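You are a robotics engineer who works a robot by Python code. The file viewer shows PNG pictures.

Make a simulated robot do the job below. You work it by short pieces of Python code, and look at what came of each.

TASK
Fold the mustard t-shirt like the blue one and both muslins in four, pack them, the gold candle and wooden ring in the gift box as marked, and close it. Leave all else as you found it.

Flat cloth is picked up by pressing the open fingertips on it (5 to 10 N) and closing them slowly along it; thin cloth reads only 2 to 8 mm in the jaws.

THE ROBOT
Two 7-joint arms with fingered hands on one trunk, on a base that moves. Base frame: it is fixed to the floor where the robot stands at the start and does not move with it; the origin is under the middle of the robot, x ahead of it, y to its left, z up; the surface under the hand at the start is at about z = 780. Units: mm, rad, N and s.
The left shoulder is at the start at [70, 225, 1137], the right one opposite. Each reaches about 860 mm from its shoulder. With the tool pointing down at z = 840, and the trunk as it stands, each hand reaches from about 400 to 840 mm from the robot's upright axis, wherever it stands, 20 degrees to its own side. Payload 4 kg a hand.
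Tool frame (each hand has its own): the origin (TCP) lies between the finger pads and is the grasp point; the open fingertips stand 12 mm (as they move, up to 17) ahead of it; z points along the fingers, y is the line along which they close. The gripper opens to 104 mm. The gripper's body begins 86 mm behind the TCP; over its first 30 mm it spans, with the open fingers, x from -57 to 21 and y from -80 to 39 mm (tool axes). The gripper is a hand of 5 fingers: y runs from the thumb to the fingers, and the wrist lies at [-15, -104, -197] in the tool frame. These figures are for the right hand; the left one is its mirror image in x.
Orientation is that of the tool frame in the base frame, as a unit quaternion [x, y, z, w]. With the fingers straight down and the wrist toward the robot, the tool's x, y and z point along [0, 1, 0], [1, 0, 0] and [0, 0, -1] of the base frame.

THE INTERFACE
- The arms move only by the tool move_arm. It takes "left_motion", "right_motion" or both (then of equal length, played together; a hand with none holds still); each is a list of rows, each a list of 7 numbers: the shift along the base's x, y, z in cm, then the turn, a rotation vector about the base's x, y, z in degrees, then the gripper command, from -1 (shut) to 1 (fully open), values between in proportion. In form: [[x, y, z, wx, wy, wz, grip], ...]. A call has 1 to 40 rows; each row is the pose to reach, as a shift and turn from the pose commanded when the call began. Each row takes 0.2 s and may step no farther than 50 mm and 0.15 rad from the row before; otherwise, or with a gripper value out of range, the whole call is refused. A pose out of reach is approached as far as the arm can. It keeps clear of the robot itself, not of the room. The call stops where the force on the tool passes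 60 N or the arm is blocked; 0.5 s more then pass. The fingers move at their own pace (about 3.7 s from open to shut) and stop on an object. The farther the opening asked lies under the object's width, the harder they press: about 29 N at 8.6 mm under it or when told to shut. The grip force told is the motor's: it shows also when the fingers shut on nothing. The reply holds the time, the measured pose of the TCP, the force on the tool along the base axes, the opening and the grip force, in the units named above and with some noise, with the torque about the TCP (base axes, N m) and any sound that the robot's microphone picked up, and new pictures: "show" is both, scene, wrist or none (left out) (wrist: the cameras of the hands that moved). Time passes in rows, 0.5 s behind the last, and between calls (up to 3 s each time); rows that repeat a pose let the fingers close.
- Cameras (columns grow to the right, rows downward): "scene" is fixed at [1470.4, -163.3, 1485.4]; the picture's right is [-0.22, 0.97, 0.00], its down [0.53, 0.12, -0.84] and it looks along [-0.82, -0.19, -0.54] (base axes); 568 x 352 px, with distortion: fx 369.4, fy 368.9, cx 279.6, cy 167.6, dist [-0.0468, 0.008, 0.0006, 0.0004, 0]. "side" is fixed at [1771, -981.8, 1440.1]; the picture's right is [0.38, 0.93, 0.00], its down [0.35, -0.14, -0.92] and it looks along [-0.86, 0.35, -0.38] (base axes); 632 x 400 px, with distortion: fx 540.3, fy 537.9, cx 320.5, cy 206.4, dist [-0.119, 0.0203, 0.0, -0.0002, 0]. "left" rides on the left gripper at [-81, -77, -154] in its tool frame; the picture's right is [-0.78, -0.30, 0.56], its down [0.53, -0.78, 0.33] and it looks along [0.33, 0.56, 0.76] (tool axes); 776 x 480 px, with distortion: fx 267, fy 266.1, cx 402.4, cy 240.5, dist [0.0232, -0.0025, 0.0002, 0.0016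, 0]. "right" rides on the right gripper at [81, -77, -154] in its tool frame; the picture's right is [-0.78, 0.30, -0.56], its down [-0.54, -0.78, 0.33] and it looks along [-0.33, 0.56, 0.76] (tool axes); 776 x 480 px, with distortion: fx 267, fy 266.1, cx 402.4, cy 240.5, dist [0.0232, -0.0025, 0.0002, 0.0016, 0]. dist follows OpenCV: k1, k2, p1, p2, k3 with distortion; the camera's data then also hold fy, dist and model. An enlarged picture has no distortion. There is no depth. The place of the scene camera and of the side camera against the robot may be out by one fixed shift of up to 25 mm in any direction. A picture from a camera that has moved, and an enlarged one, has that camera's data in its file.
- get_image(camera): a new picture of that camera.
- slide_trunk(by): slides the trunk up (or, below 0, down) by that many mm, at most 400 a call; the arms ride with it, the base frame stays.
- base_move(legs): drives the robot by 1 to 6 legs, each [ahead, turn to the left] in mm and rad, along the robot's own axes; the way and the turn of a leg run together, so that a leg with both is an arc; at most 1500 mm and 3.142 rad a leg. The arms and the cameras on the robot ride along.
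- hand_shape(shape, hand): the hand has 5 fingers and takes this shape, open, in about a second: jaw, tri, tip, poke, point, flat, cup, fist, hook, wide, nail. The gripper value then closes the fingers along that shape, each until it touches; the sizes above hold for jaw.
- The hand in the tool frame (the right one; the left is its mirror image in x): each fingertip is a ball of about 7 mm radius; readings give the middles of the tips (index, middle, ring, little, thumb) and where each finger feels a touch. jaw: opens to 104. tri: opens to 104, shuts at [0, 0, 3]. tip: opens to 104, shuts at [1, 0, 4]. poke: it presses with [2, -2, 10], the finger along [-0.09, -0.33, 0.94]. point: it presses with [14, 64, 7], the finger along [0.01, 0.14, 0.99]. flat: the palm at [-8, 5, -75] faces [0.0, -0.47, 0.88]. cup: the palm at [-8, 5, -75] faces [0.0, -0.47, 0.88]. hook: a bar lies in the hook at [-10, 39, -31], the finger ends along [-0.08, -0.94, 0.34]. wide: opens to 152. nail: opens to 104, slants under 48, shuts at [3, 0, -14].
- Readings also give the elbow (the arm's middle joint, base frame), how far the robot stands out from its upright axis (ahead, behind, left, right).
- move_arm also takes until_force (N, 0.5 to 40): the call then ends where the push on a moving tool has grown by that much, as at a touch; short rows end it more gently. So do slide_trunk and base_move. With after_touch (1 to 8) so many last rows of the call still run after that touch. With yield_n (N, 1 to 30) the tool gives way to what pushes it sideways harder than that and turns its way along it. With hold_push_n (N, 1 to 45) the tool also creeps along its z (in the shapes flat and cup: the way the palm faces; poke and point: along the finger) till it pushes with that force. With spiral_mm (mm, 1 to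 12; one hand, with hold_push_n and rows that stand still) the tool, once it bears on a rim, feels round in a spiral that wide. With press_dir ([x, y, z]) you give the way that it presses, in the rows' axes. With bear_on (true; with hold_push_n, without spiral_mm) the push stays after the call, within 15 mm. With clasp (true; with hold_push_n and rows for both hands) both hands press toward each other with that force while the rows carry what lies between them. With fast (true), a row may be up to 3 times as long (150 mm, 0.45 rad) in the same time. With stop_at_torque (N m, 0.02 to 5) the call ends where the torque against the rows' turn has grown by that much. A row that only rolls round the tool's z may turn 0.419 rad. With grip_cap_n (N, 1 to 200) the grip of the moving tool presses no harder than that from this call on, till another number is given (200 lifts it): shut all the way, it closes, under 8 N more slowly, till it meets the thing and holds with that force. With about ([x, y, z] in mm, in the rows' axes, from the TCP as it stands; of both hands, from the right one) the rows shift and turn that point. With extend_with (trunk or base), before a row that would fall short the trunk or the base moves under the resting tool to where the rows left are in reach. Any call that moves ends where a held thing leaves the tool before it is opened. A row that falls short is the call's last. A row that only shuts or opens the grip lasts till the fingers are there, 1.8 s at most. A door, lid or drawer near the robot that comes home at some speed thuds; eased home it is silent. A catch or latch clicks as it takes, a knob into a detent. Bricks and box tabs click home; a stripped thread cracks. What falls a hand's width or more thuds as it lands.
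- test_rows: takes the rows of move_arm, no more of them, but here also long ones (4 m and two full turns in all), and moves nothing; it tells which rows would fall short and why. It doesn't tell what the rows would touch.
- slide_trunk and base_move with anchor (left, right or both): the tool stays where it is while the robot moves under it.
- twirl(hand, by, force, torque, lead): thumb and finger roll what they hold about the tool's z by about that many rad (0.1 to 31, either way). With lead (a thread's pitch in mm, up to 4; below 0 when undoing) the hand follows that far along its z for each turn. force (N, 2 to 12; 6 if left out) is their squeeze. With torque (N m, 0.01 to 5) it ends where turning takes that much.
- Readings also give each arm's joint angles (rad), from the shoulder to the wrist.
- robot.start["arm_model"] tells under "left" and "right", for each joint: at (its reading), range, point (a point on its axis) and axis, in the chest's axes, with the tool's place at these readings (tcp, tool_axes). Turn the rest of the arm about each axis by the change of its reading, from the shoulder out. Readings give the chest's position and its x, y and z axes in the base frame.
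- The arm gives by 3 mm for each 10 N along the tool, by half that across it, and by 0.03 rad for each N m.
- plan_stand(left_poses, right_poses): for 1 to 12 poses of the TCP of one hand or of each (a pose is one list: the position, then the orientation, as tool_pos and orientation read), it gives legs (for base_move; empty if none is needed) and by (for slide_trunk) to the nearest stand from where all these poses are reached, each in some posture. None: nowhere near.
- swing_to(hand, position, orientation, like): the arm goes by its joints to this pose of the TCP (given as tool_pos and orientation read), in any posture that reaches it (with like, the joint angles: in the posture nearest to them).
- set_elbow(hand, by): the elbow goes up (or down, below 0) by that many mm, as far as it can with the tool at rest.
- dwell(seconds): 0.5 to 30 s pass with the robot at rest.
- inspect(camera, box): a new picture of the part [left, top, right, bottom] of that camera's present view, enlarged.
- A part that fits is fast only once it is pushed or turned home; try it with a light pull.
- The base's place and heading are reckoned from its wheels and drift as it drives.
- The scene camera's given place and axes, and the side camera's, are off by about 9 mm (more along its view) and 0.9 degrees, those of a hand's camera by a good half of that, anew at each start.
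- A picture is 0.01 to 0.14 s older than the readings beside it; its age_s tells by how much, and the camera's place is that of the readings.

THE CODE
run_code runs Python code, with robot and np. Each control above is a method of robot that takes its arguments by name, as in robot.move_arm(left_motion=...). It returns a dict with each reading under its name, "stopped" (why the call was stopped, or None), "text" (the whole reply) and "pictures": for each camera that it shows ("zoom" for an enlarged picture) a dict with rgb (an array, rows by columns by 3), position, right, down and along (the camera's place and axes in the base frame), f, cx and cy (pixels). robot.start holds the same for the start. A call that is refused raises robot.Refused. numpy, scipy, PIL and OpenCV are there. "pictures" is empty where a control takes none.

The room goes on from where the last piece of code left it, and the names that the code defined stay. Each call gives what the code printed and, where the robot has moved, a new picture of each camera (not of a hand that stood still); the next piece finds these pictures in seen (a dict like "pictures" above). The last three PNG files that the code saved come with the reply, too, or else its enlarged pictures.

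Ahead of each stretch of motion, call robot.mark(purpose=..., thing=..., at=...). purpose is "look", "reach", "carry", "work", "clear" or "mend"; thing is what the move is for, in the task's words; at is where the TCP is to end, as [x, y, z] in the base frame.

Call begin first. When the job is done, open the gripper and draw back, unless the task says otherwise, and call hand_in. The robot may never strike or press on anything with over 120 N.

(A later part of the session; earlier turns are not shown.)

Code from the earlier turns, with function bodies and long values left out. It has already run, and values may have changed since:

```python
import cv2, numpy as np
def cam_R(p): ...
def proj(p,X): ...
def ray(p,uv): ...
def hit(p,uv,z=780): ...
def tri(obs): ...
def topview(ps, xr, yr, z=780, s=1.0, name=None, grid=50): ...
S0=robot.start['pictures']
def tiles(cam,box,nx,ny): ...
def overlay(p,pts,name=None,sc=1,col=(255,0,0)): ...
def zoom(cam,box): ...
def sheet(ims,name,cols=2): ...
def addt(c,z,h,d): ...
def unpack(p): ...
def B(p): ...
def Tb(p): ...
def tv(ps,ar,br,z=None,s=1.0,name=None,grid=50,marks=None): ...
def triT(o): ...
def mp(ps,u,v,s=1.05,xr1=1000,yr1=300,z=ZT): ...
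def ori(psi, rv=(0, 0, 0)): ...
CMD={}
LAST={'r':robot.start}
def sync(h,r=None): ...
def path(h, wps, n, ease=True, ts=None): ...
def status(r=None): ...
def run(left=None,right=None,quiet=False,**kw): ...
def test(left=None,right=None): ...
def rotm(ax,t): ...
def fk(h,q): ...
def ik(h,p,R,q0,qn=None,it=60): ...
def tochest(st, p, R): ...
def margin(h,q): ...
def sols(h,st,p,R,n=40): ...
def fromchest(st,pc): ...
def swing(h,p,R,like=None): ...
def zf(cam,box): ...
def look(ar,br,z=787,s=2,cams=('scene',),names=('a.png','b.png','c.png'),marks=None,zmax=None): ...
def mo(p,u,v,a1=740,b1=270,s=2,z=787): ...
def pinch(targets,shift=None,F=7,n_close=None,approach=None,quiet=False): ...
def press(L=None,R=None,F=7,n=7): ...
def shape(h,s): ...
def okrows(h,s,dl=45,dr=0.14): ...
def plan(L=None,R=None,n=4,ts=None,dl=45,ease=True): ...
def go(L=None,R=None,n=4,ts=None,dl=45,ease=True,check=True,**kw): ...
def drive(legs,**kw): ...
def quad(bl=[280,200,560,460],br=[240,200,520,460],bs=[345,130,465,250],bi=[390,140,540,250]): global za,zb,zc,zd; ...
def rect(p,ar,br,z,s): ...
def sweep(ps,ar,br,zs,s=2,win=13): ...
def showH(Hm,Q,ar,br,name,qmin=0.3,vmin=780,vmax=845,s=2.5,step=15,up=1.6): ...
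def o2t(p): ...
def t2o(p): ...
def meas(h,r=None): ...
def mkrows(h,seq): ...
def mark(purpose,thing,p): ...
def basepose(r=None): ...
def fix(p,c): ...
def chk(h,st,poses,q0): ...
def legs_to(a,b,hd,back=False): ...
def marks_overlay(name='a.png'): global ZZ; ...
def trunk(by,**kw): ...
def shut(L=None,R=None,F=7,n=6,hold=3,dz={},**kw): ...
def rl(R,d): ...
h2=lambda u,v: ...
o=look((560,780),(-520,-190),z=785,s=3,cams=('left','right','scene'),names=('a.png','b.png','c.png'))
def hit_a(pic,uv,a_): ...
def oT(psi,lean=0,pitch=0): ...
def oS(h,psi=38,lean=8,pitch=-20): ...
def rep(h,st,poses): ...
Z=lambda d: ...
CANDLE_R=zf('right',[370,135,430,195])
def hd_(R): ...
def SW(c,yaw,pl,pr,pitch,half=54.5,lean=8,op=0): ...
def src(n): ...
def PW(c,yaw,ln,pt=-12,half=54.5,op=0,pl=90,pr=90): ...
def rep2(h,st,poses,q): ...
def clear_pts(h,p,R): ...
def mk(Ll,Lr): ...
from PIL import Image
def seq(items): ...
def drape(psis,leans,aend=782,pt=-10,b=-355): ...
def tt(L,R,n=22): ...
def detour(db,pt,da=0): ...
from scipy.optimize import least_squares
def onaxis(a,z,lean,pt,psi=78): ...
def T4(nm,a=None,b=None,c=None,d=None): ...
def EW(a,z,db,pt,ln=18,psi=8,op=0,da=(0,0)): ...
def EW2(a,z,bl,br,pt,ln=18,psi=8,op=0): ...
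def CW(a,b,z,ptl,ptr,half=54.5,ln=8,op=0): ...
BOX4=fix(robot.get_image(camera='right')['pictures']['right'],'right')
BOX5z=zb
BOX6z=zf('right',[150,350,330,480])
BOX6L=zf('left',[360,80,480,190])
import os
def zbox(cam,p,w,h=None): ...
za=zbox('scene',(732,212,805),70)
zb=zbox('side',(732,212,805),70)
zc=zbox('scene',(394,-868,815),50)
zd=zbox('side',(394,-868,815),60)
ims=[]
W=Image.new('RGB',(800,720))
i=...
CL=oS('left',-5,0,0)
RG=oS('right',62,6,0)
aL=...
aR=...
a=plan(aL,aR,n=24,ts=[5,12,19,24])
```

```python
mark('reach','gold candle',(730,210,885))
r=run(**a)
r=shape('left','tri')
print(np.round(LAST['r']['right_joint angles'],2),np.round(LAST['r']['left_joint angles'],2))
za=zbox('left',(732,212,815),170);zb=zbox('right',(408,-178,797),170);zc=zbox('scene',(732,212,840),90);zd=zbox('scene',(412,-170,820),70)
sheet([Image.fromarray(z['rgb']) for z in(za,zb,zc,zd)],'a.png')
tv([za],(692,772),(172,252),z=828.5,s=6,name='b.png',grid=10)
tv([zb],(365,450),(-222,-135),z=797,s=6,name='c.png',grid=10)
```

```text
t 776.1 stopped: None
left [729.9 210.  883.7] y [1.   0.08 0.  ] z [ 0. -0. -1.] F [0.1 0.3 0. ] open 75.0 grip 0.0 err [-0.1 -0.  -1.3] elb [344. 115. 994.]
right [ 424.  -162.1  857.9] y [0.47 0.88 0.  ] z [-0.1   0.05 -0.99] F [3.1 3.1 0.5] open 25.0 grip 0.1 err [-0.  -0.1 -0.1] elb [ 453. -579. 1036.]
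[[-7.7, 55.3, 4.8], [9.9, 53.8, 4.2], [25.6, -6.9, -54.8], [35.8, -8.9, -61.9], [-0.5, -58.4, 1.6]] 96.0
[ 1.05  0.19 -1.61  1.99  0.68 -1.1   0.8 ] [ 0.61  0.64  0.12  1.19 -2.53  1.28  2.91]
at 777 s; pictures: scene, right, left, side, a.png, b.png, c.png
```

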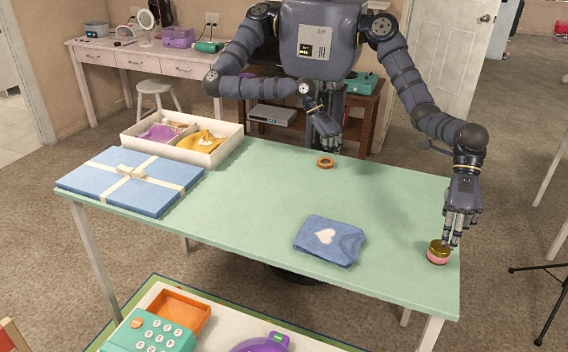

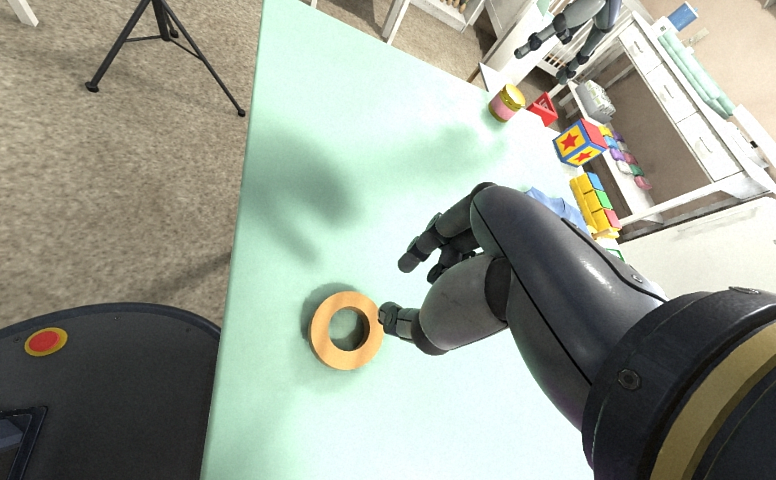

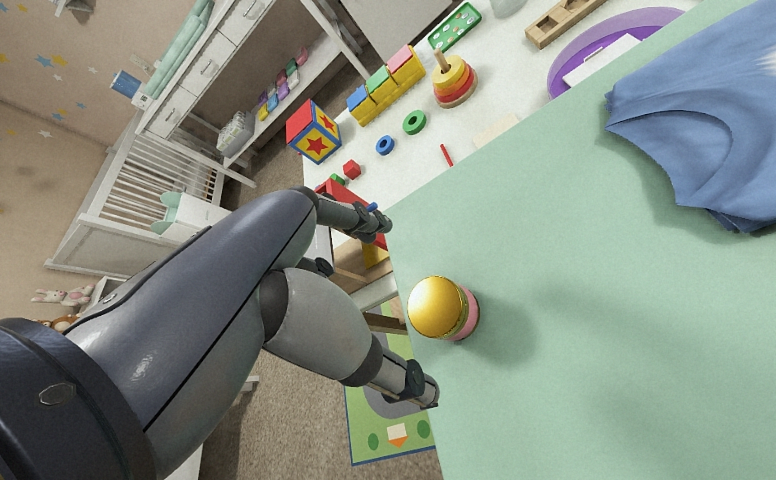

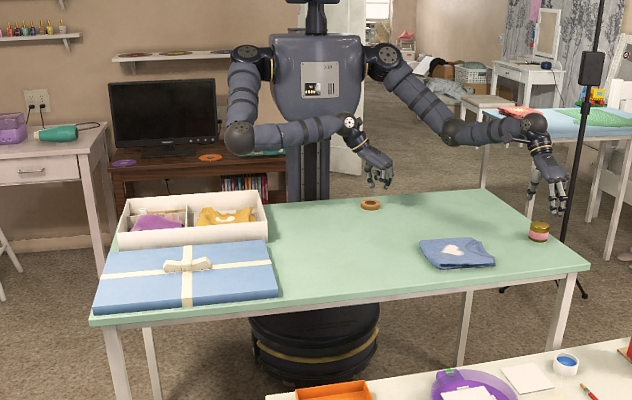

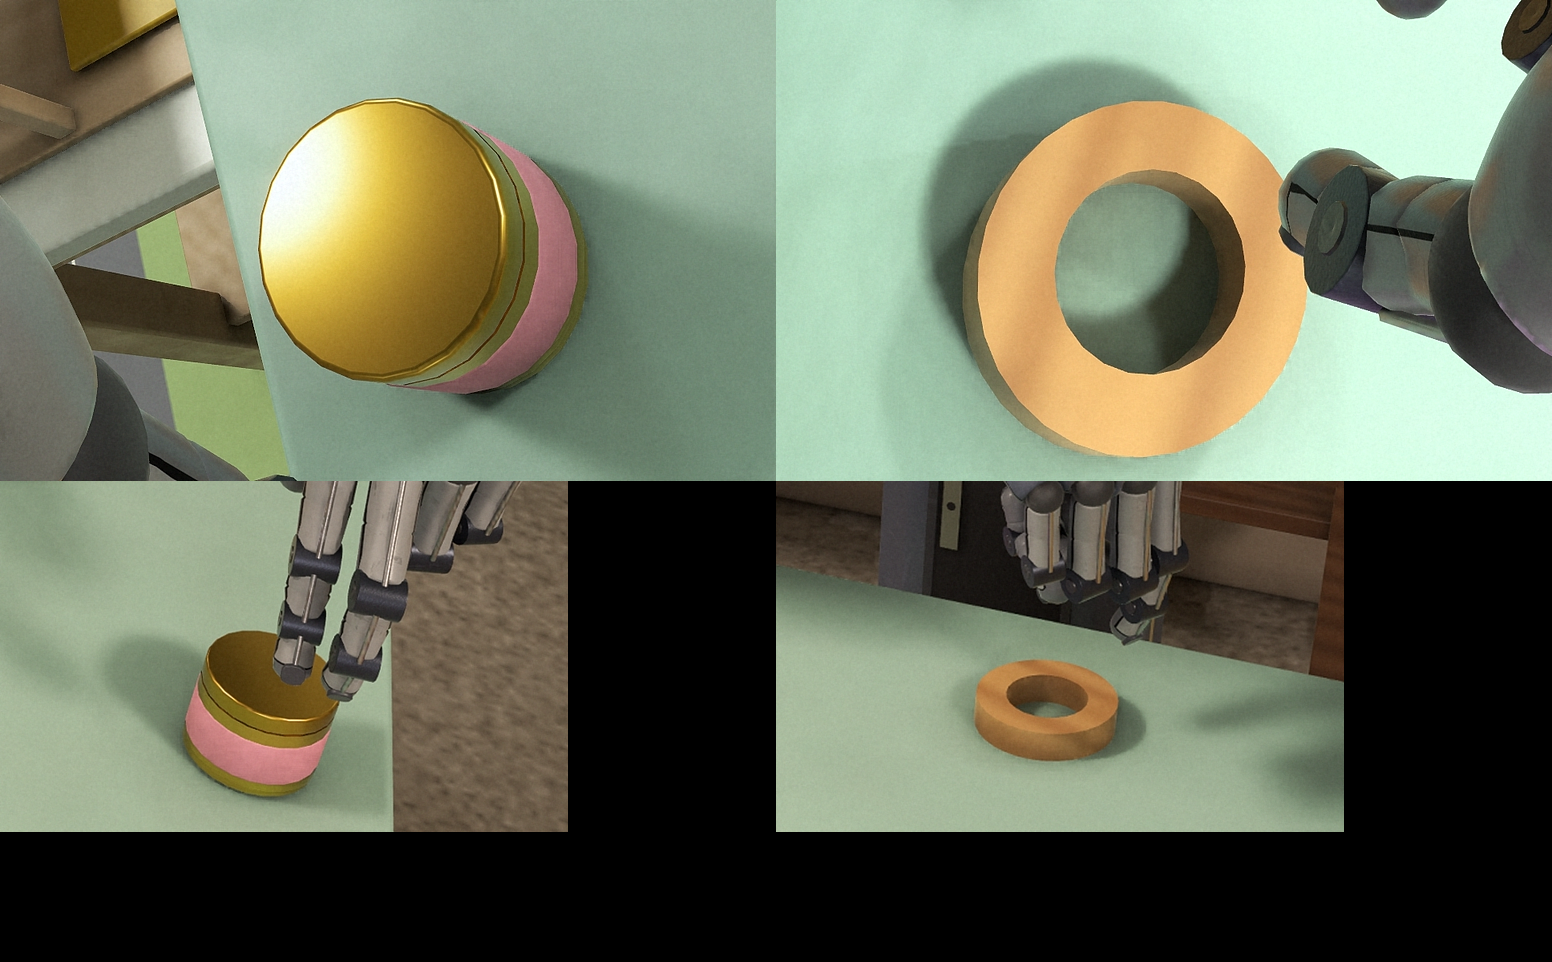

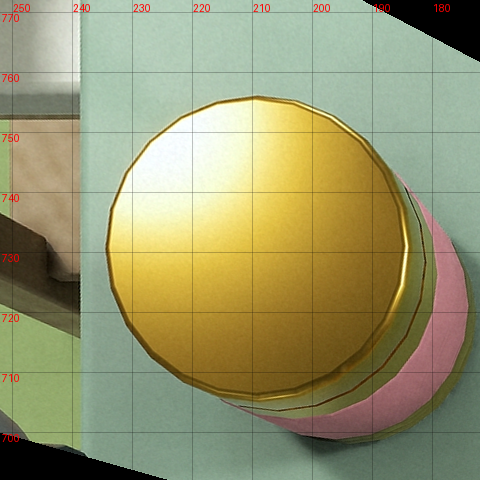

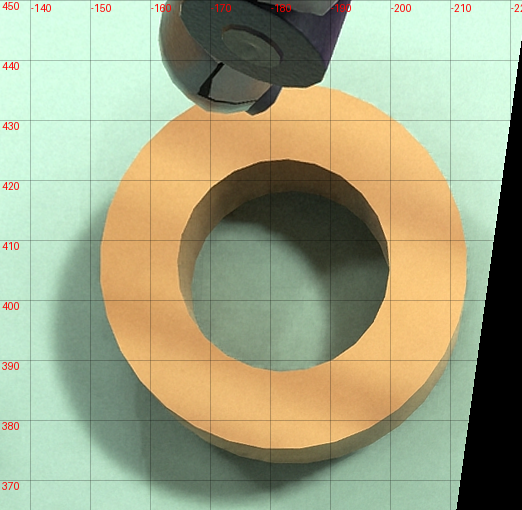

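```python
qL=np.array(LAST['r']['left_joint angles']);qR=np.array(LAST['r']['right_joint angles'])
def inrobot(st,p,R): # pose given for heading 0 stand -> same pose riding with the base turned
    Rz=Z(st[2]+0.8);c=np.array([104.7,-308,0]);return c+Rz.apply(np.array(p,float)-c),Rz*R
for hd in(-25,-35):
    st=(104.7,-308,hd,1199)
    print('heading',hd)
    for psi in(75,90):
        ps=[inrobot(st,(731,209,820),CL),inrobot(st,(700,150,920),CL),inrobot(st,(620,-50,930),oS('left',25,0,0)),((480,-620,925),oS('left',psi-10,0,0)),((396,-790,900),oS('left',psi,0,0)),((396,-790,828),oS('left',psi,0,0))]
        print(psi);rep2('left',st,ps,qL)
    rep('left',st,ps[-2:])
    for psi in(10,30,50):
        u=np.array([np.cos(np.radians(psi)),np.sin(np.radians(psi)),0])*24
        ps=[inrobot(st,(417,-161,800),oS('right',62,6,0)),inrobot(st,(450,-350,910),oS('right',55,6,0)),inrobot(st,(480,-560,920),oS('right',45,6,0)),(np.array([396,-873.5,890])+u,oS('right',psi,6,0)),(np.array([396,-873.5,836])+u,oS('right',psi,6,0))]
        print(psi);rep2('right',st,ps,qR)
```

```text
heading -25
75
  left ['e39 m0.00(j7) [495, 36, 1035]', 'e66 m0.00(j7) [476, 12, 992]', 'e10 m0.00(j7) [435, -48, 929]', 'e131 m0.00(j5) [359, -291, 925]', 'e177 m0.00(j2) [389, -349, 982]', 'e154 m0.00(j2) [374, -343, 968]']
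90
  left ['e39 m0.00(j7) [495, 36, 1035]', 'e66 m0.00(j7) [476, 12, 992]', 'e10 m0.00(j7) [435, -48, 929]', 'e1 m0.00(j7) [387, -285, 933]', 'e110 m0.00(j2) [412, -361, 1011]', 'e85 m0.00(j2) [405, -359, 1003]']
  left ['e0 m0.03(j2) el[458, -378, 1092]', 'e3 m0.00(j2) el[438, -377, 1060]']
10
  right ['e0 m0.59(j2) [272, -681, 975]', 'e0 m0.14(j4) [158, -825, 1052]', 'e0 m0.22(j4) [-31, -854, 1178]', 'e0 m0.89(j4) [23, -862, 1135]', 'e0 m0.97(j4) [30, -857, 1111]']
30
  right ['e0 m0.59(j2) [272, -681, 975]', 'e0 m0.14(j4) [158, -825, 1052]', 'e0 m0.22(j4) [-31, -854, 1178]', 'e0 m0.91(j6) [47, -860, 1116]', 'e0 m0.97(j6) [53, -852, 1089]']
50
  right ['e0 m0.59(j2) [272, -681, 975]', 'e0 m0.14(j4) [158, -825, 1052]', 'e0 m0.22(j4) [-31, -854, 1178]', 'e0 m0.64(j6) [78, -857, 1103]', 'e0 m0.69(j6) [85, -848, 1076]']
heading -35
75
  left ['e39 m0.00(j7) [549, -37, 1035]', 'e66 m0.00(j7) [526, -57, 992]', 'e10 m0.00(j7) [475, -109, 929]', 'e149 m0.00(j5) [368, -302, 909]', 'e123 m0.00(j2) [366, -388, 968]', 'e136 m0.00(j2) [348, -376, 952]']
90
  left ['e39 m0.00(j7) [549, -37, 1035]', 'e66 m0.00(j7) [526, -57, 992]', 'e10 m0.00(j7) [475, -109, 929]', 'e9 m0.00(j5) [394, -299, 915]', 'e16 m0.00(j2) [378, -396, 981]', 'e8 m0.00(j5) [372, -383, 965]']
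  left ['e0 m0.27(j2) el[501, -389, 1079]', 'e0 m0.25(j2) el[483, -384, 1044]']
10
  right ['e0 m0.59(j2) [205, -704, 975]', 'e0 m0.14(j4) [68, -826, 1052]', 'e0 m0.22(j4) [-124, -823, 1178]', 'e0 m1.02(j6) [22, -847, 1097]', 'e0 m1.08(j6) [27, -837, 1070]']
30
  right ['e0 m0.59(j2) [205, -704, 975]', 'e0 m0.14(j4) [68, -826, 1052]', 'e0 m0.22(j4) [-124, -823, 1178]', 'e0 m0.79(j6) [51, -843, 1088]', 'e0 m0.84(j6) [56, -831, 1060]']
50
  right ['e0 m0.59(j2) [205, -704, 975]', 'e0 m0.14(j4) [68, -826, 1052]', 'e0 m0.22(j4) [-124, -823, 1178]', 'e0 m0.55(j6) [85, -838, 1086]', 'e0 m0.60(j6) [92, -826, 1060]']
at 777 s; pictures: none, as the robot has not moved
```

```python
def rel(hd,p,R,op=None):
    Rz=Z(-hd-0.8);c=np.array([104.7,-308,0]);return (c+Rz.apply(np.array(p,float)-c),Rz*R,op)
for hd in(-32,-40):
  for psi in (90,105):
    Lw=[((731,209.3,823),CL,60),((715,175,915),CL,60),((620,-100,930),oS('left',30,0,0),60),rel(hd,(410,-770,915),oS('left',psi,0,0),60),rel(hd,(396,-790,828),oS('left',psi,0,0),60)]
    Rw=[((417,-161,802),oS('right',62,6,0),10),((425,-200,880),oS('right',60,6,0),10),((480,-520,920),oS('right',35,6,0),10),rel(hd,(450,-1010,920),oS('right',30,6,0),10),rel(hd,(450,-1010,920),oS('right',30,6,0),10)]
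    a=plan(Lw,Rw,n=36,ts=[4,9,20,31,36])
    t=robot.test_rows(**{h+'_motion':mkrows(h,s) for h,s in a.items()})['text']
    print(hd,psi,np.round(Lw[-1][0]),[x[:260] for x in t.split('\n') if 'fingertips' not in x])
```

```text
Traceback (most recent call last):
  File "code312", line 7, in <module>
    a=plan(Lw,Rw,n=36,ts=[4,9,20,31,36])
  File "code42", line 13, in plan
    raise RuntimeError('too long')
RuntimeError: too long
at 777 s; pictures: none, as the robot has not moved
```

```python
def tlong(Lw=None,Rw=None):
    kw={}
    for h,w in(('left',Lw),('right',Rw)):
        if w: kw[h+'_motion']=mkrows(h,[(np.array(p,float),R_,o) for p,R_,o in w])
    t=robot.test_rows(**kw)['text']
    return [x[:300] for x in t.split('\n') if 'fingertips' not in x]
for hd in(-32,-40):
  for psi in (90,105):
    Lw=[((731,209.3,823),CL,60),((715,175,915),CL,60),((620,-100,930),oS('left',30,0,0),60),rel(hd,(410,-770,915),oS('left',psi,0,0),60),rel(hd,(396,-790,828),oS('left',psi,0,0),60)]
    Rw=[((417,-161,802),oS('right',62,6,0),10),((425,-200,880),oS('right',60,6,0),10),((480,-520,920),oS('right',35,6,0),10),rel(hd,(450,-1010,920),oS('right',30,6,0),10),rel(hd,(450,-1010,920),oS('right',30,6,0),10)]
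    print(hd,psi,np.round(Lw[-1][0]),np.round(Rw[-1][0]),tlong(Lw,Rw))
```

```text
-32 90 [ 604. -569.  828.] [ 764. -730.  920.] ["left hand would fall short: row 4, 5 (row 4: the arm would meet the robot's body; short by 138.0 mm and 0.14 rad; the last pose is in reach with the trunk moved by -50.0 mm; with extend_with the robot looks for a place from which the rows are in reach)", 'right hand would fall short: row 4, 5 (row 4: the arm is stretched; short by 14.0 mm and 0.017 rad; no clear posture reaches the last pose from here; it does with the base 100.0 mm ahead and 0.0 to the left; it does with the tool turned by [-0.332, -0.419, 0.0] rad about the base axes; with extend_w']
-32 105 [ 604. -569.  828.] [ 764. -730.  920.] ['right hand would fall short: row 4, 5 (row 4: the arm is stretched; short by 14.0 mm and 0.017 rad; no clear posture reaches the last pose from here; it does with the base 100.0 mm ahead and 0.0 to the left; it does with the tool turned by [-0.332, -0.419, 0.0] rad about the base axes; with extend_w']
-40 90 [ 635. -497.  828.] [ 816. -634.  920.] ["left hand would fall short: row 4, 5 (row 4: the arm would meet the robot's body; short by 71.0 mm and 0.07 rad; another posture of the arm reaches the last pose; with extend_with the robot looks for a place from which the rows are in reach)", 'right hand would fall short: row 4, 5 (row 4: the arm is stretched; short by 35.0 mm and 0.052 rad; no clear posture reaches the last pose from here; it does with the base 100.0 mm ahead and 0.0 to the left; it does with the tool turned by [-0.262, -0.454, 0.0] rad about the base axes; with extend_w']
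-40 105 [ 635. -497.  828.] [ 816. -634.  920.] ['right hand would fall short: row 4, 5 (row 4: the arm is stretched; short by 35.0 mm and 0.052 rad; no clear posture reaches the last pose from here; it does with the base 100.0 mm ahead and 0.0 to the left; it does with the tool turned by [-0.262, -0.454, 0.0] rad about the base axes; with extend_w']
at 780 s; pictures: scene, side
```

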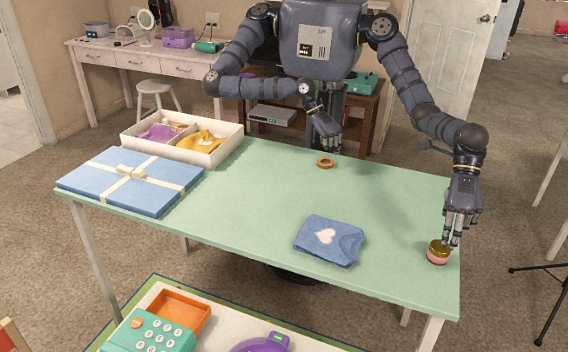

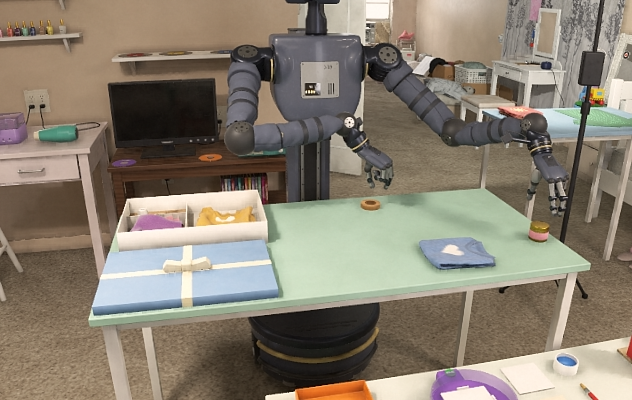

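```python
sync('left');CMD['left'][2]=96
pL=np.array([731,209.3,824.5]);pR=np.array([417.6,-161.2,796.8])
mark('reach','gold candle',pL)
r=go([(pL+[0,0,28],CL,78),(pL,CL,70)],[(pR+[0,0,26],RG,26),(pR,RG,26)],n=8,ts=[4,8],until_force=12,quiet=True)
status()
if not r['stopped']:
    r=go([(pL,CL,50),(pL,CL,36),(pL,CL,36)],[(pR,RG,10),(pR,RG,0),(pR,RG,0)],n=9,ts=[4.5,7,9],ease=False,grip_cap_n=12)
    mark('carry','gold candle',pL+[0,0,40])
    r=go([(pL+[0,0,40],CL,36)],[(pR+[0,0,45],RG,0)],n=5)
za=zbox('left',CMD['left'][0]+[0,0,-10],200);zb=zbox('right',CMD['right'][0]+[-11,-21,-5],200);zc=zbox('side',CMD['left'][0]+[0,0,-10],70);zd=zbox('scene',CMD['right'][0]+[-11,-21,-5],60)
sheet([Image.fromarray(z['rgb']) for z in(za,zb,zc,zd)],'a.png')
```

```text
t 782.8 stopped: None
left [730.6 209.3 824.3] y [1.   0.08 0.  ] z [ 0. -0. -1.] F [-0.3 -0.4 -0.4] open 69.6 grip 0.1 err [-0.4 -0.  -0.2] elb [338. 104. 980.]
right [ 417.6 -160.6  796.3] y [0.47 0.88 0.  ] z [-0.1   0.05 -0.99] F [-0.2  2.9  2.4] open 25.0 grip 0.0 err [ 0.   0.6 -0.5] elb [ 435. -579. 1007.]
t 786.0 stopped: None
left [730.8 209.4 824.7] y [1.   0.08 0.  ] z [ 0. -0. -1.] F [-0.1 -0.4 -0.3] open 45.0 grip 11.9 err [-0.2  0.1  0.2] elb [338. 105. 980.]
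right [ 417.6 -160.5  796.7] y [0.47 0.88 0.  ] z [-0.1   0.05 -0.99] F [-0.   3.   2.7] open 13.0 grip 11.7 err [ 0.   0.7 -0.1] elb [ 435. -579. 1007.]
t 787.4 stopped: None
left [730.7 210.  864.8] y [ 1.    0.08 -0.  ] z [-0. -0. -1.] F [ 0.7  0.6 -1.6] open 44.8 grip 11.9 err [-0.3  0.7  0.3] elb [342. 113. 989.]
right [ 417.9 -160.8  841.3] y [ 0.47  0.88 -0.  ] z [-0.09  0.05 -0.99] F [0.7 2.1 0.3] open 13.0 grip 11.6 err [ 0.3  0.4 -0.5] elb [ 447. -576. 1025.]
at 787 s; pictures: scene, right, left, side, a.png
```

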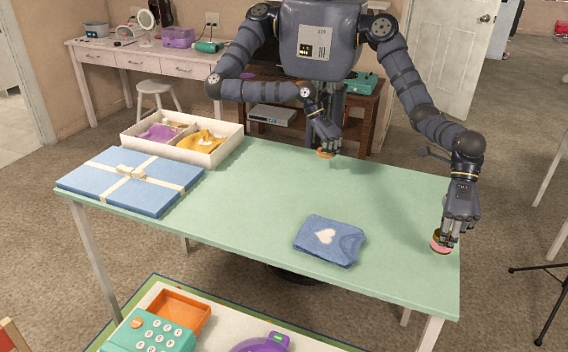

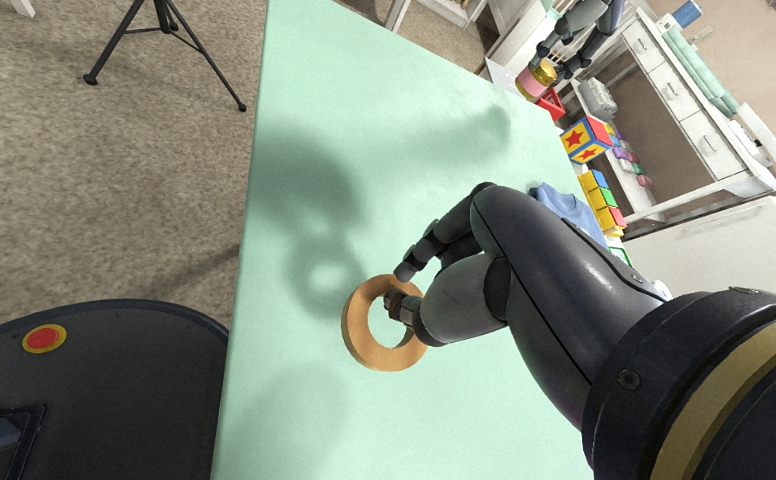

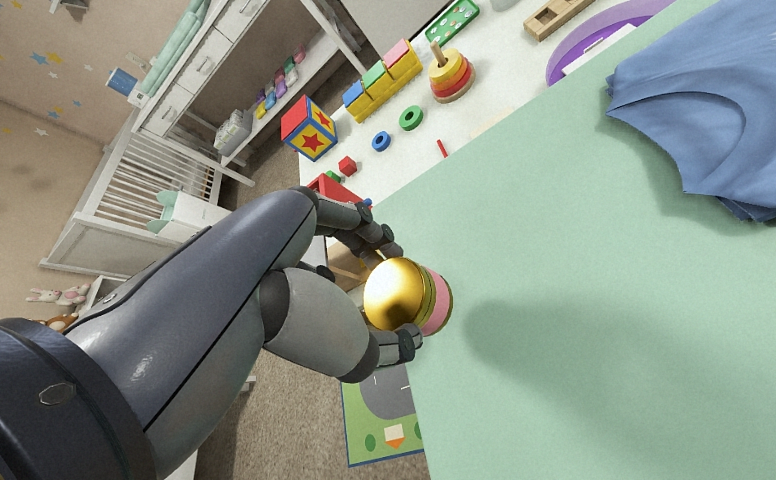

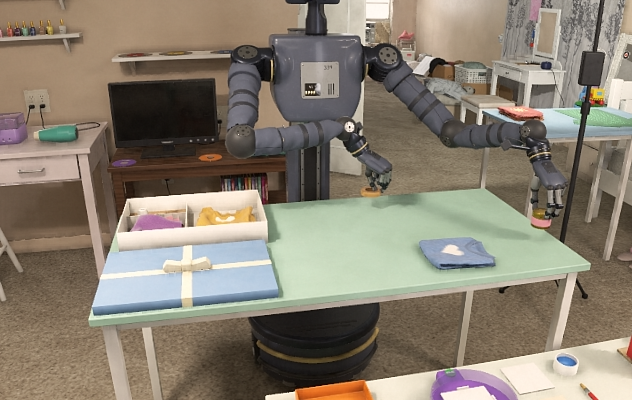

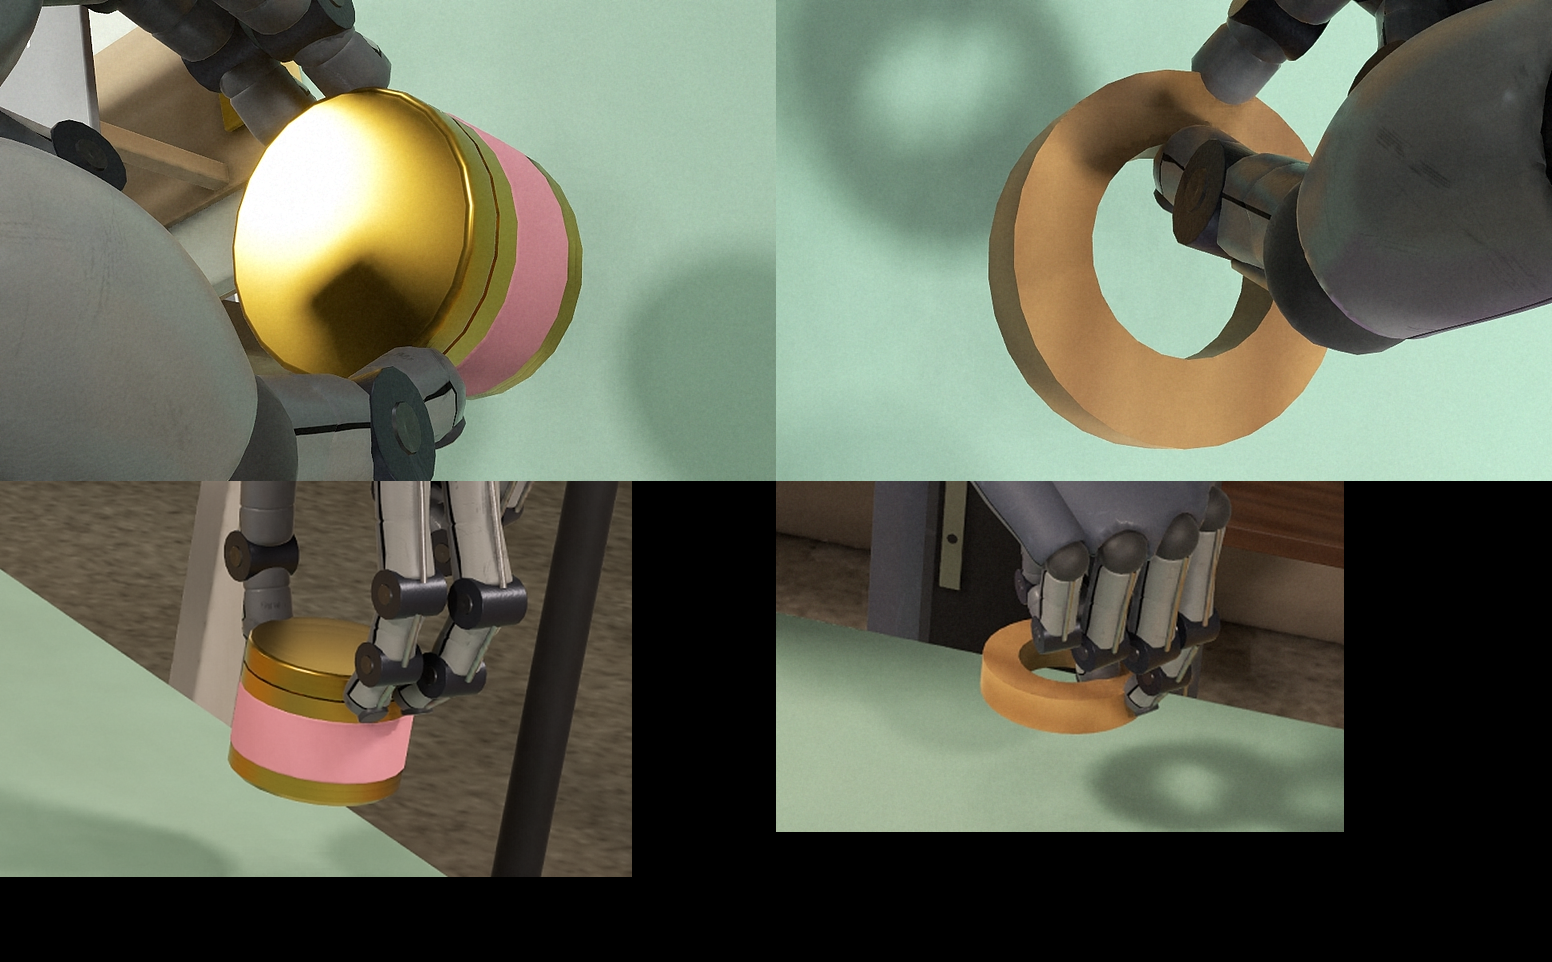

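```python
CANDLE_H=za;RING_H=zb
def circfit(pic,pts,z):
    P=np.array([Tb(hit(pic,uv,z)) for uv in pts])[:,:2]
    s=least_squares(lambda x:np.linalg.norm(P-x[:2],axis=1)-x[2],np.r_[P.mean(0),25]);return np.round(s.x,2),np.round(np.abs(s.fun).max(),2)
pl_,Rl_=meas('left');pr_,Rr_=meas('right');print(pl_,pr_)
top=[(234,250),(243,185),(280,125),(330,95),(375,87),(420,103),(462,150),(476,210),(468,270),(440,325),(262,340)]
bot=[(582,260),(572,210),(548,172),(574,315),(548,358),(505,388)]
for dz in(-3,0,3): print('top',868.8+dz,circfit(za,top,868.8+dz))
for dz in(-3,0,3): print('bot',823.5+dz,circfit(za,bot,823.5+dz))
o=[(1014,260),(1022,190),(1048,130),(1095,88),(1160,70),(1030,335),(1075,405),(1130,440),(1190,448),(1260,425),(1310,375)]
i=[(1092,235),(1100,190),(1130,155),(1102,295),(1135,340),(1185,359),(1235,343),(1262,315)]
for dz in(-3,0,3):
    print('ring',840.6+dz,circfit(zb,[(x-776,y) for x,y in o],840.6+dz),circfit(zb,[(x-776,y) for x,y in i],840.6+dz))
```

```text
[730.71130879 210.0006505  864.8       ] [ 417.86230148 -160.76497442  841.3       ]
Traceback (most recent call last):
  File "code315", line 8, in <module>
    for dz in(-3,0,3): print('top',868.8+dz,circfit(za,top,868.8+dz))
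                                            ~~~~~~~^^^^^^^^^^^^^^^^^
  File "code315", line 4, in circfit
    s=least_squares(lambda x:np.linalg.norm(P-x[:2],axis=1)-x[2],np.r_[P.mean(0),25]);return np.round(s.x,2),np.round(np.abs(s.fun).max(),2)
                                                                 ~~~~~^^^^^^^^^^^^^^
ValueError: all the input arrays must have same number of dimensions, but the array at index 0 has 2 dimension(s) and the array at index 1 has 1 dimension(s)
at 787 s; pictures: none, as the robot has not moved
```

```python
def circfit(pic,pts,z):
    P=np.array([Tb(np.ravel(hit(pic,uv,z))) for uv in pts]).reshape(-1,3)[:,:2]
    s=least_squares(lambda x:np.linalg.norm(P-x[:2],axis=1)-x[2],np.r_[P.mean(0),25]);return np.round(s.x,2).tolist(),float(np.round(np.abs(s.fun).max(),2))
for dz in(-3,0,3): print('top',868.8+dz,circfit(za,top,868.8+dz))
for dz in(-3,0,3): print('bot',823.5+dz,circfit(za,bot,823.5+dz))
o=[(1014,260),(1022,190),(1048,130),(1095,88),(1160,70),(1030,335),(1075,405),(1130,440),(1190,448),(1260,425),(1310,375)]
i=[(1092,235),(1100,190),(1130,155),(1102,295),(1135,340),(1185,359),(1235,343),(1262,315)]
for dz in(-3,0,3):
    print('ring',840.6+dz,circfit(zb,[(x-776,y) for x,y in o],840.6+dz),circfit(zb,[(x-776,y) for x,y in i],840.6+dz))
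```

```text
top 865.8 ([732.58, 210.69, 25.71], 0.71)
top 868.8 ([731.21, 208.84, 25.18], 0.7)
top 871.8 ([729.83, 207.0, 24.65], 0.69)
bot 820.5 ([733.3, 211.58, 25.76], 0.17)
bot 823.5 ([732.23, 210.16, 25.35], 0.16)
bot 826.5 ([731.17, 208.74, 24.95], 0.16)
ring 837.6 ([410.33, -183.14, 31.19], 0.36) ([410.37, -182.88, 18.11], 0.4)
ring 840.6 ([408.8, -183.48, 30.62], 0.36) ([408.84, -183.23, 17.78], 0.39)
ring 843.6 ([407.27, -183.82, 30.05], 0.35) ([407.31, -183.57, 17.45], 0.39)
at 787 s; pictures: none, as the robot has not moved
```

```python
HD=-37
lw=rel(HD,(405,-775,915),oS('left',106,0,0),36);rw=rel(HD,(345,-965,925),oS('right',28,6,0),0)
print(np.round(lw[0]),np.round(rw[0]))
aL=[((715,170,912),oS('left',0,0,0),36),((655,-110,925),oS('left',34,0,0),36),((630,-390,920),oS('left',62,0,0),36),lw]
aR=[((432,-205,895),oS('right',60,6,0),0),((520,-450,925),oS('right',58,6,0),0),((630,-650,927),oS('right',62,6,0),0),rw]
a=plan(aL,aR,n=24,ts=[3.5,11,19,24]);t=test(**a)
b_={h:s+[] for h,s in a.items()}
print(tlong(aL+[rel(HD,(396,-790,828),oS('left',106,0,0),36)],aR+[rw]))
```

```text
[ 623. -507.  915.] [ 687. -696.  925.]
every row is in reach
left fingertips at the last pose, as now bent (base frame): [[526.0, -636.0, 911.0], [544.0, -633.0, 911.0], [552.0, -595.0, 980.0], [564.0, -593.0, 985.0], [524.0, -576.0, 912.0]]
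right fingertips at the last pose, as now bent (base frame): [[565.0, -792.0, 922.0], [571.0, -811.0, 982.0], [584.0, -822.0, 987.0], [593.0, -831.0, 991.0], [554.0, -810.0, 923.0]]
['every row is in reach']
at 787 s; pictures: scene, side
```

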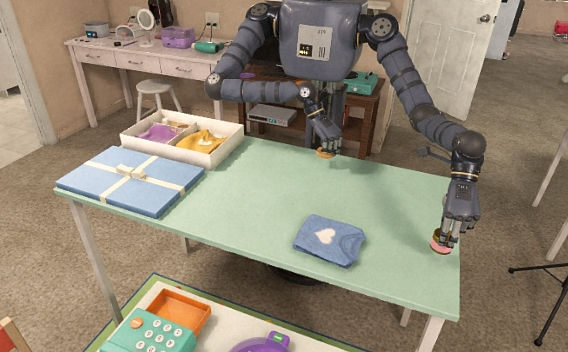

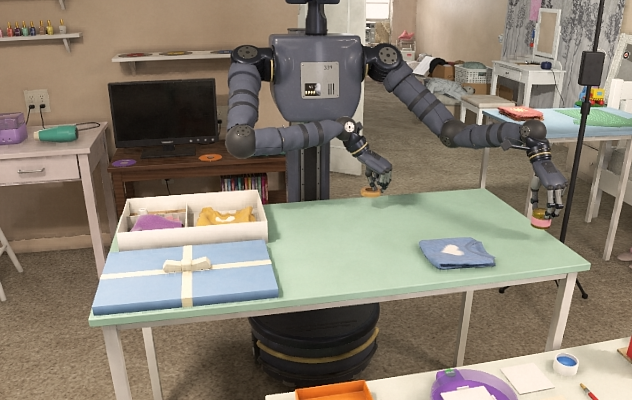

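```python
mark('carry','gold candle',(405,-775,915))
r=run(**a)
print(np.round(LAST['r']['right_joint angles'],2),np.round(LAST['r']['left_joint angles'],2))
if not r['stopped'] and np.linalg.norm(meas('left')[0]-CMD['left'][0])<6:
    r=drive([[0,np.radians(HD+0.8)]])
    CMD['left'][2]=36;CMD['right'][2]=0
    za=zbox('left',(396,-800,815),260);zb=zbox('right',(396,-850,815),260);zc=zbox('scene',(396,-820,850),90);zd=zbox('side',(396,-820,850),110)
    sheet([Image.fromarray(z['rgb']) for z in(za,zb,zc,zd)],'a.png')
```

```text
t 793.9 stopped: None
left [ 622.1 -507.6  915.1] y [ 0.35 -0.94 -0.  ] z [-0.01 -0.   -1.  ] F [-0.3 -0.8 -1.3] open 45.0 grip 12.6 err [-0.8 -0.1  0.1] elb [ 448. -147. 1025.]
right [ 686.6 -696.   925.3] y [ 0.44  0.9  -0.  ] z [-0.09  0.04 -0.99] F [0.7 3.3 1.7] open 10.7 grip 12.5 err [-0.   0.2  0.3] elb [ 362. -794. 1145.]
[ 1.27  0.96 -1.3   1.02  2.04 -1.31 -1.16] [ 0.97 -0.14 -0.98  1.26 -2.31  1.26  3.01]
t 796.4 stopped: None
left [ 407.  -773.5  915.2] y [-0.27 -0.96 -0.  ] z [ 0. -0. -1.] F [ 0.2 -0.9 -1.7] open 45.0 grip 12.4 err [0. 0. 0.] elb [ 476. -379. 1026.]
right [ 348.9 -963.6  924.7] y [ 0.88  0.48 -0.  ] z [-0.05  0.09 -0.99] F [1.6 1.6 1.6] open 11.4 grip 12.0 err [0. 0. 0.] elb [  31. -854. 1144.]
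base [ 100.3 -305.   -36.5 1200.3]
at 796 s; pictures: scene, right, left, side, a.png
```

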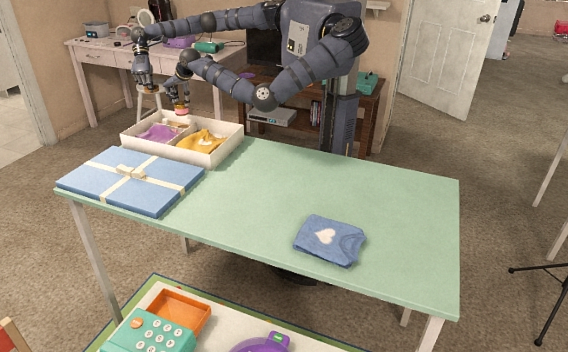

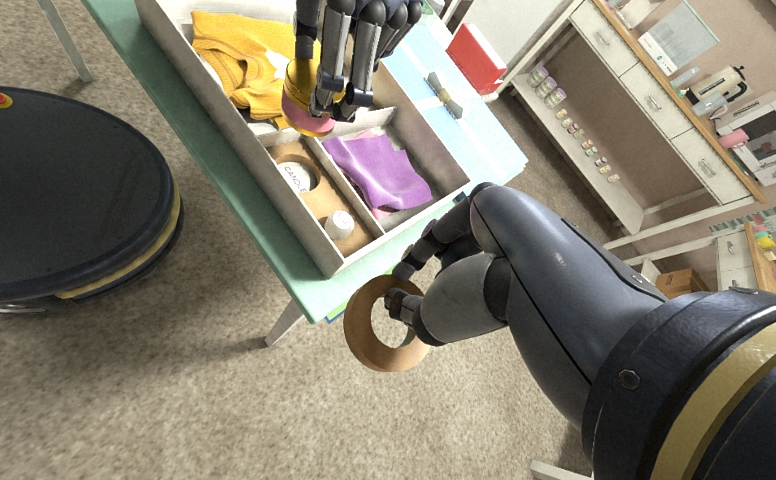

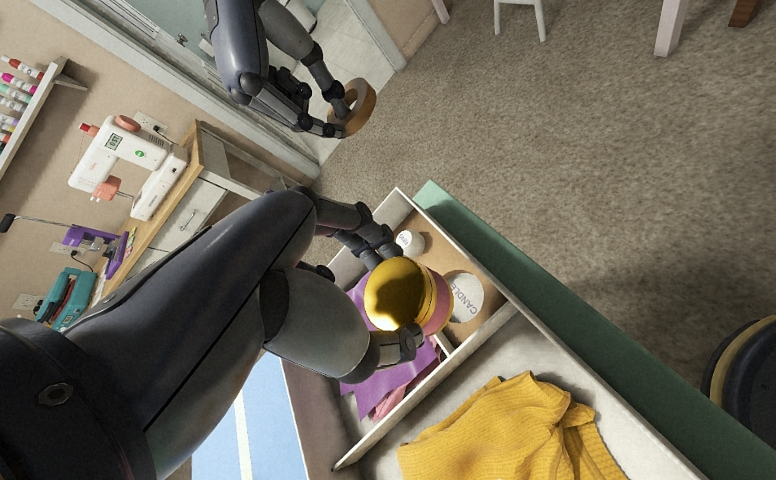

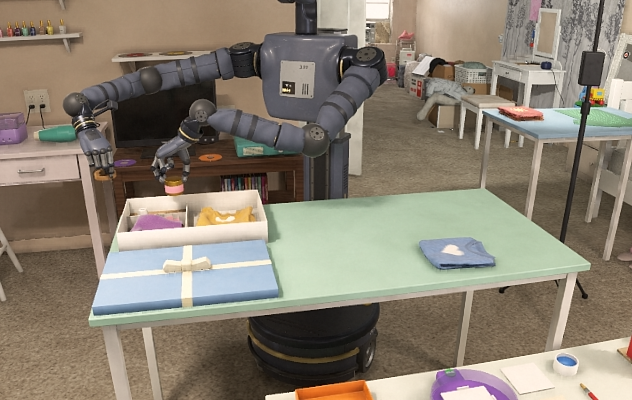

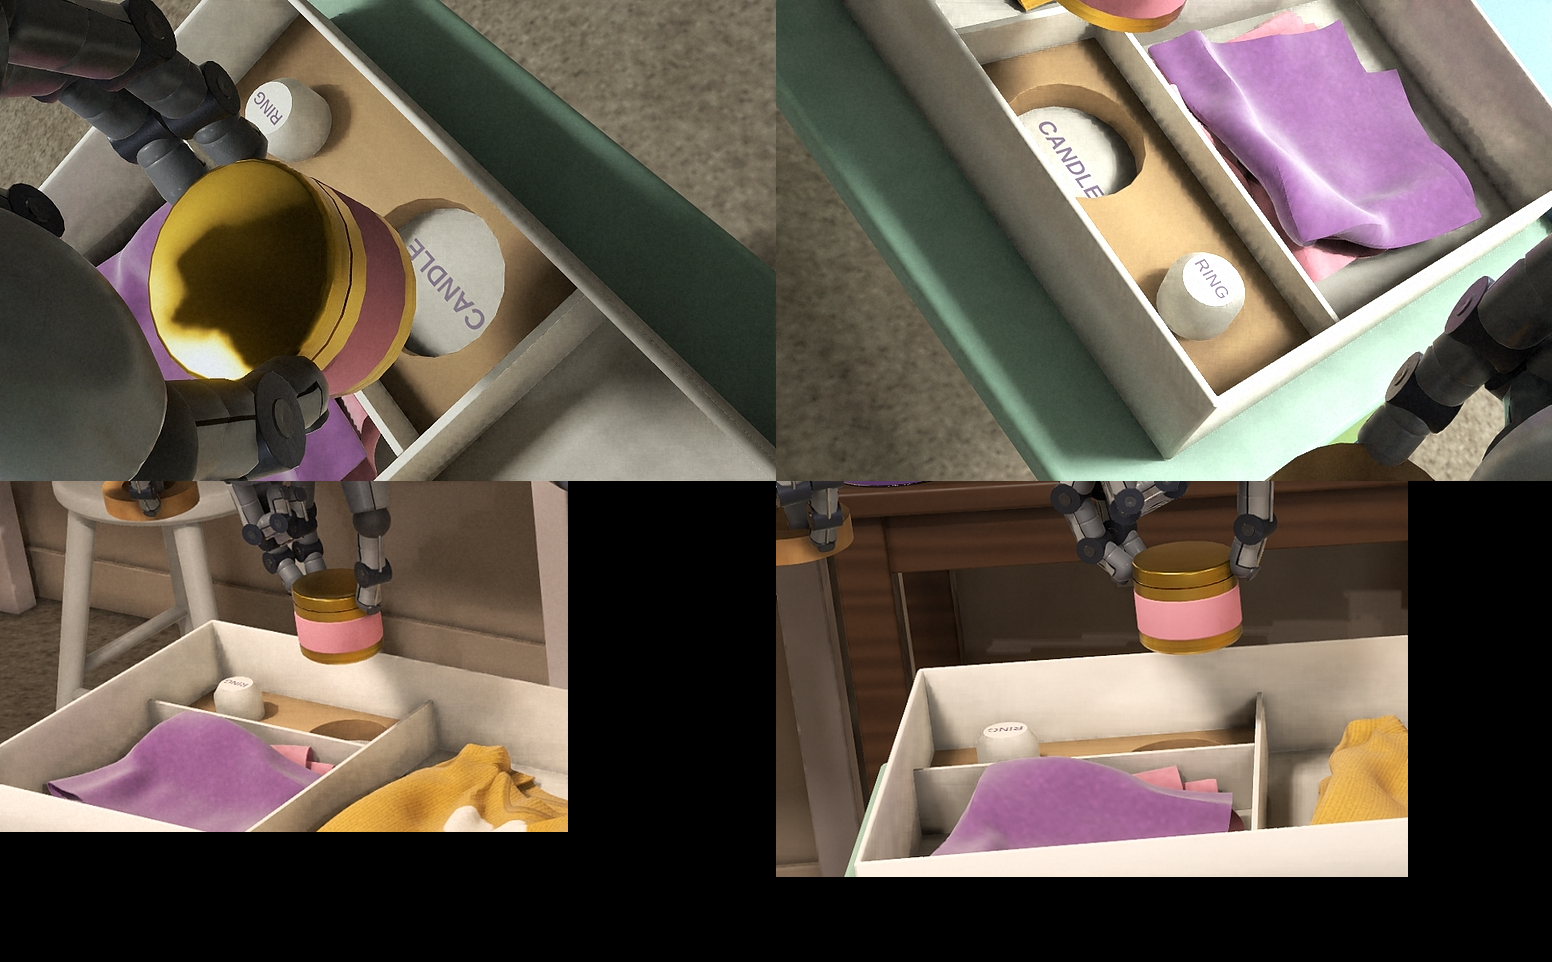

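```python
za=zf('left',[425,255,505,335]);zb=zf('right',[265,145,345,205]);zc=zf('left',[380,220,440,265]);zd=zf('right',[310,200,370,250])
ims=[]
for p,ar,br,z in((za,(360,432),(-830,-750),800),(zb,(360,432),(-830,-750),800),(zc,(360,432),(-910,-830),824),(zd,(360,432),(-910,-830),824)):
    tv([p],ar,br,z=z,s=6,name='t.png',grid=10);ims.append(Image.open('t.png').copy())
W=Image.new('RGB',(960,864))
for i,im in enumerate(ims): W.paste(im,((i%2)*480,(i//2)*432))
W.save('a.png');os.remove('t.png')
for p in(za,zb): print(np.round(Tb(p['position'])))
z1=zbox('right',CMD['right'][0]+[-20,-12,-5],200);z2=zbox('left',CMD['right'][0]+[-20,-12,-5],110);z3=zbox('side',CMD['right'][0]+[-20,-12,-5],50);z4=zbox('left',CMD['left'][0]+[0,0,-10],200)
sheet([Image.fromarray(z['rgb']) for z in(z1,z2,z3,z4)],'b.png')
```

```text
[ 345. -681. 1061.]
[ 250. -948. 1086.]
at 796 s; pictures: a.png, b.png
```

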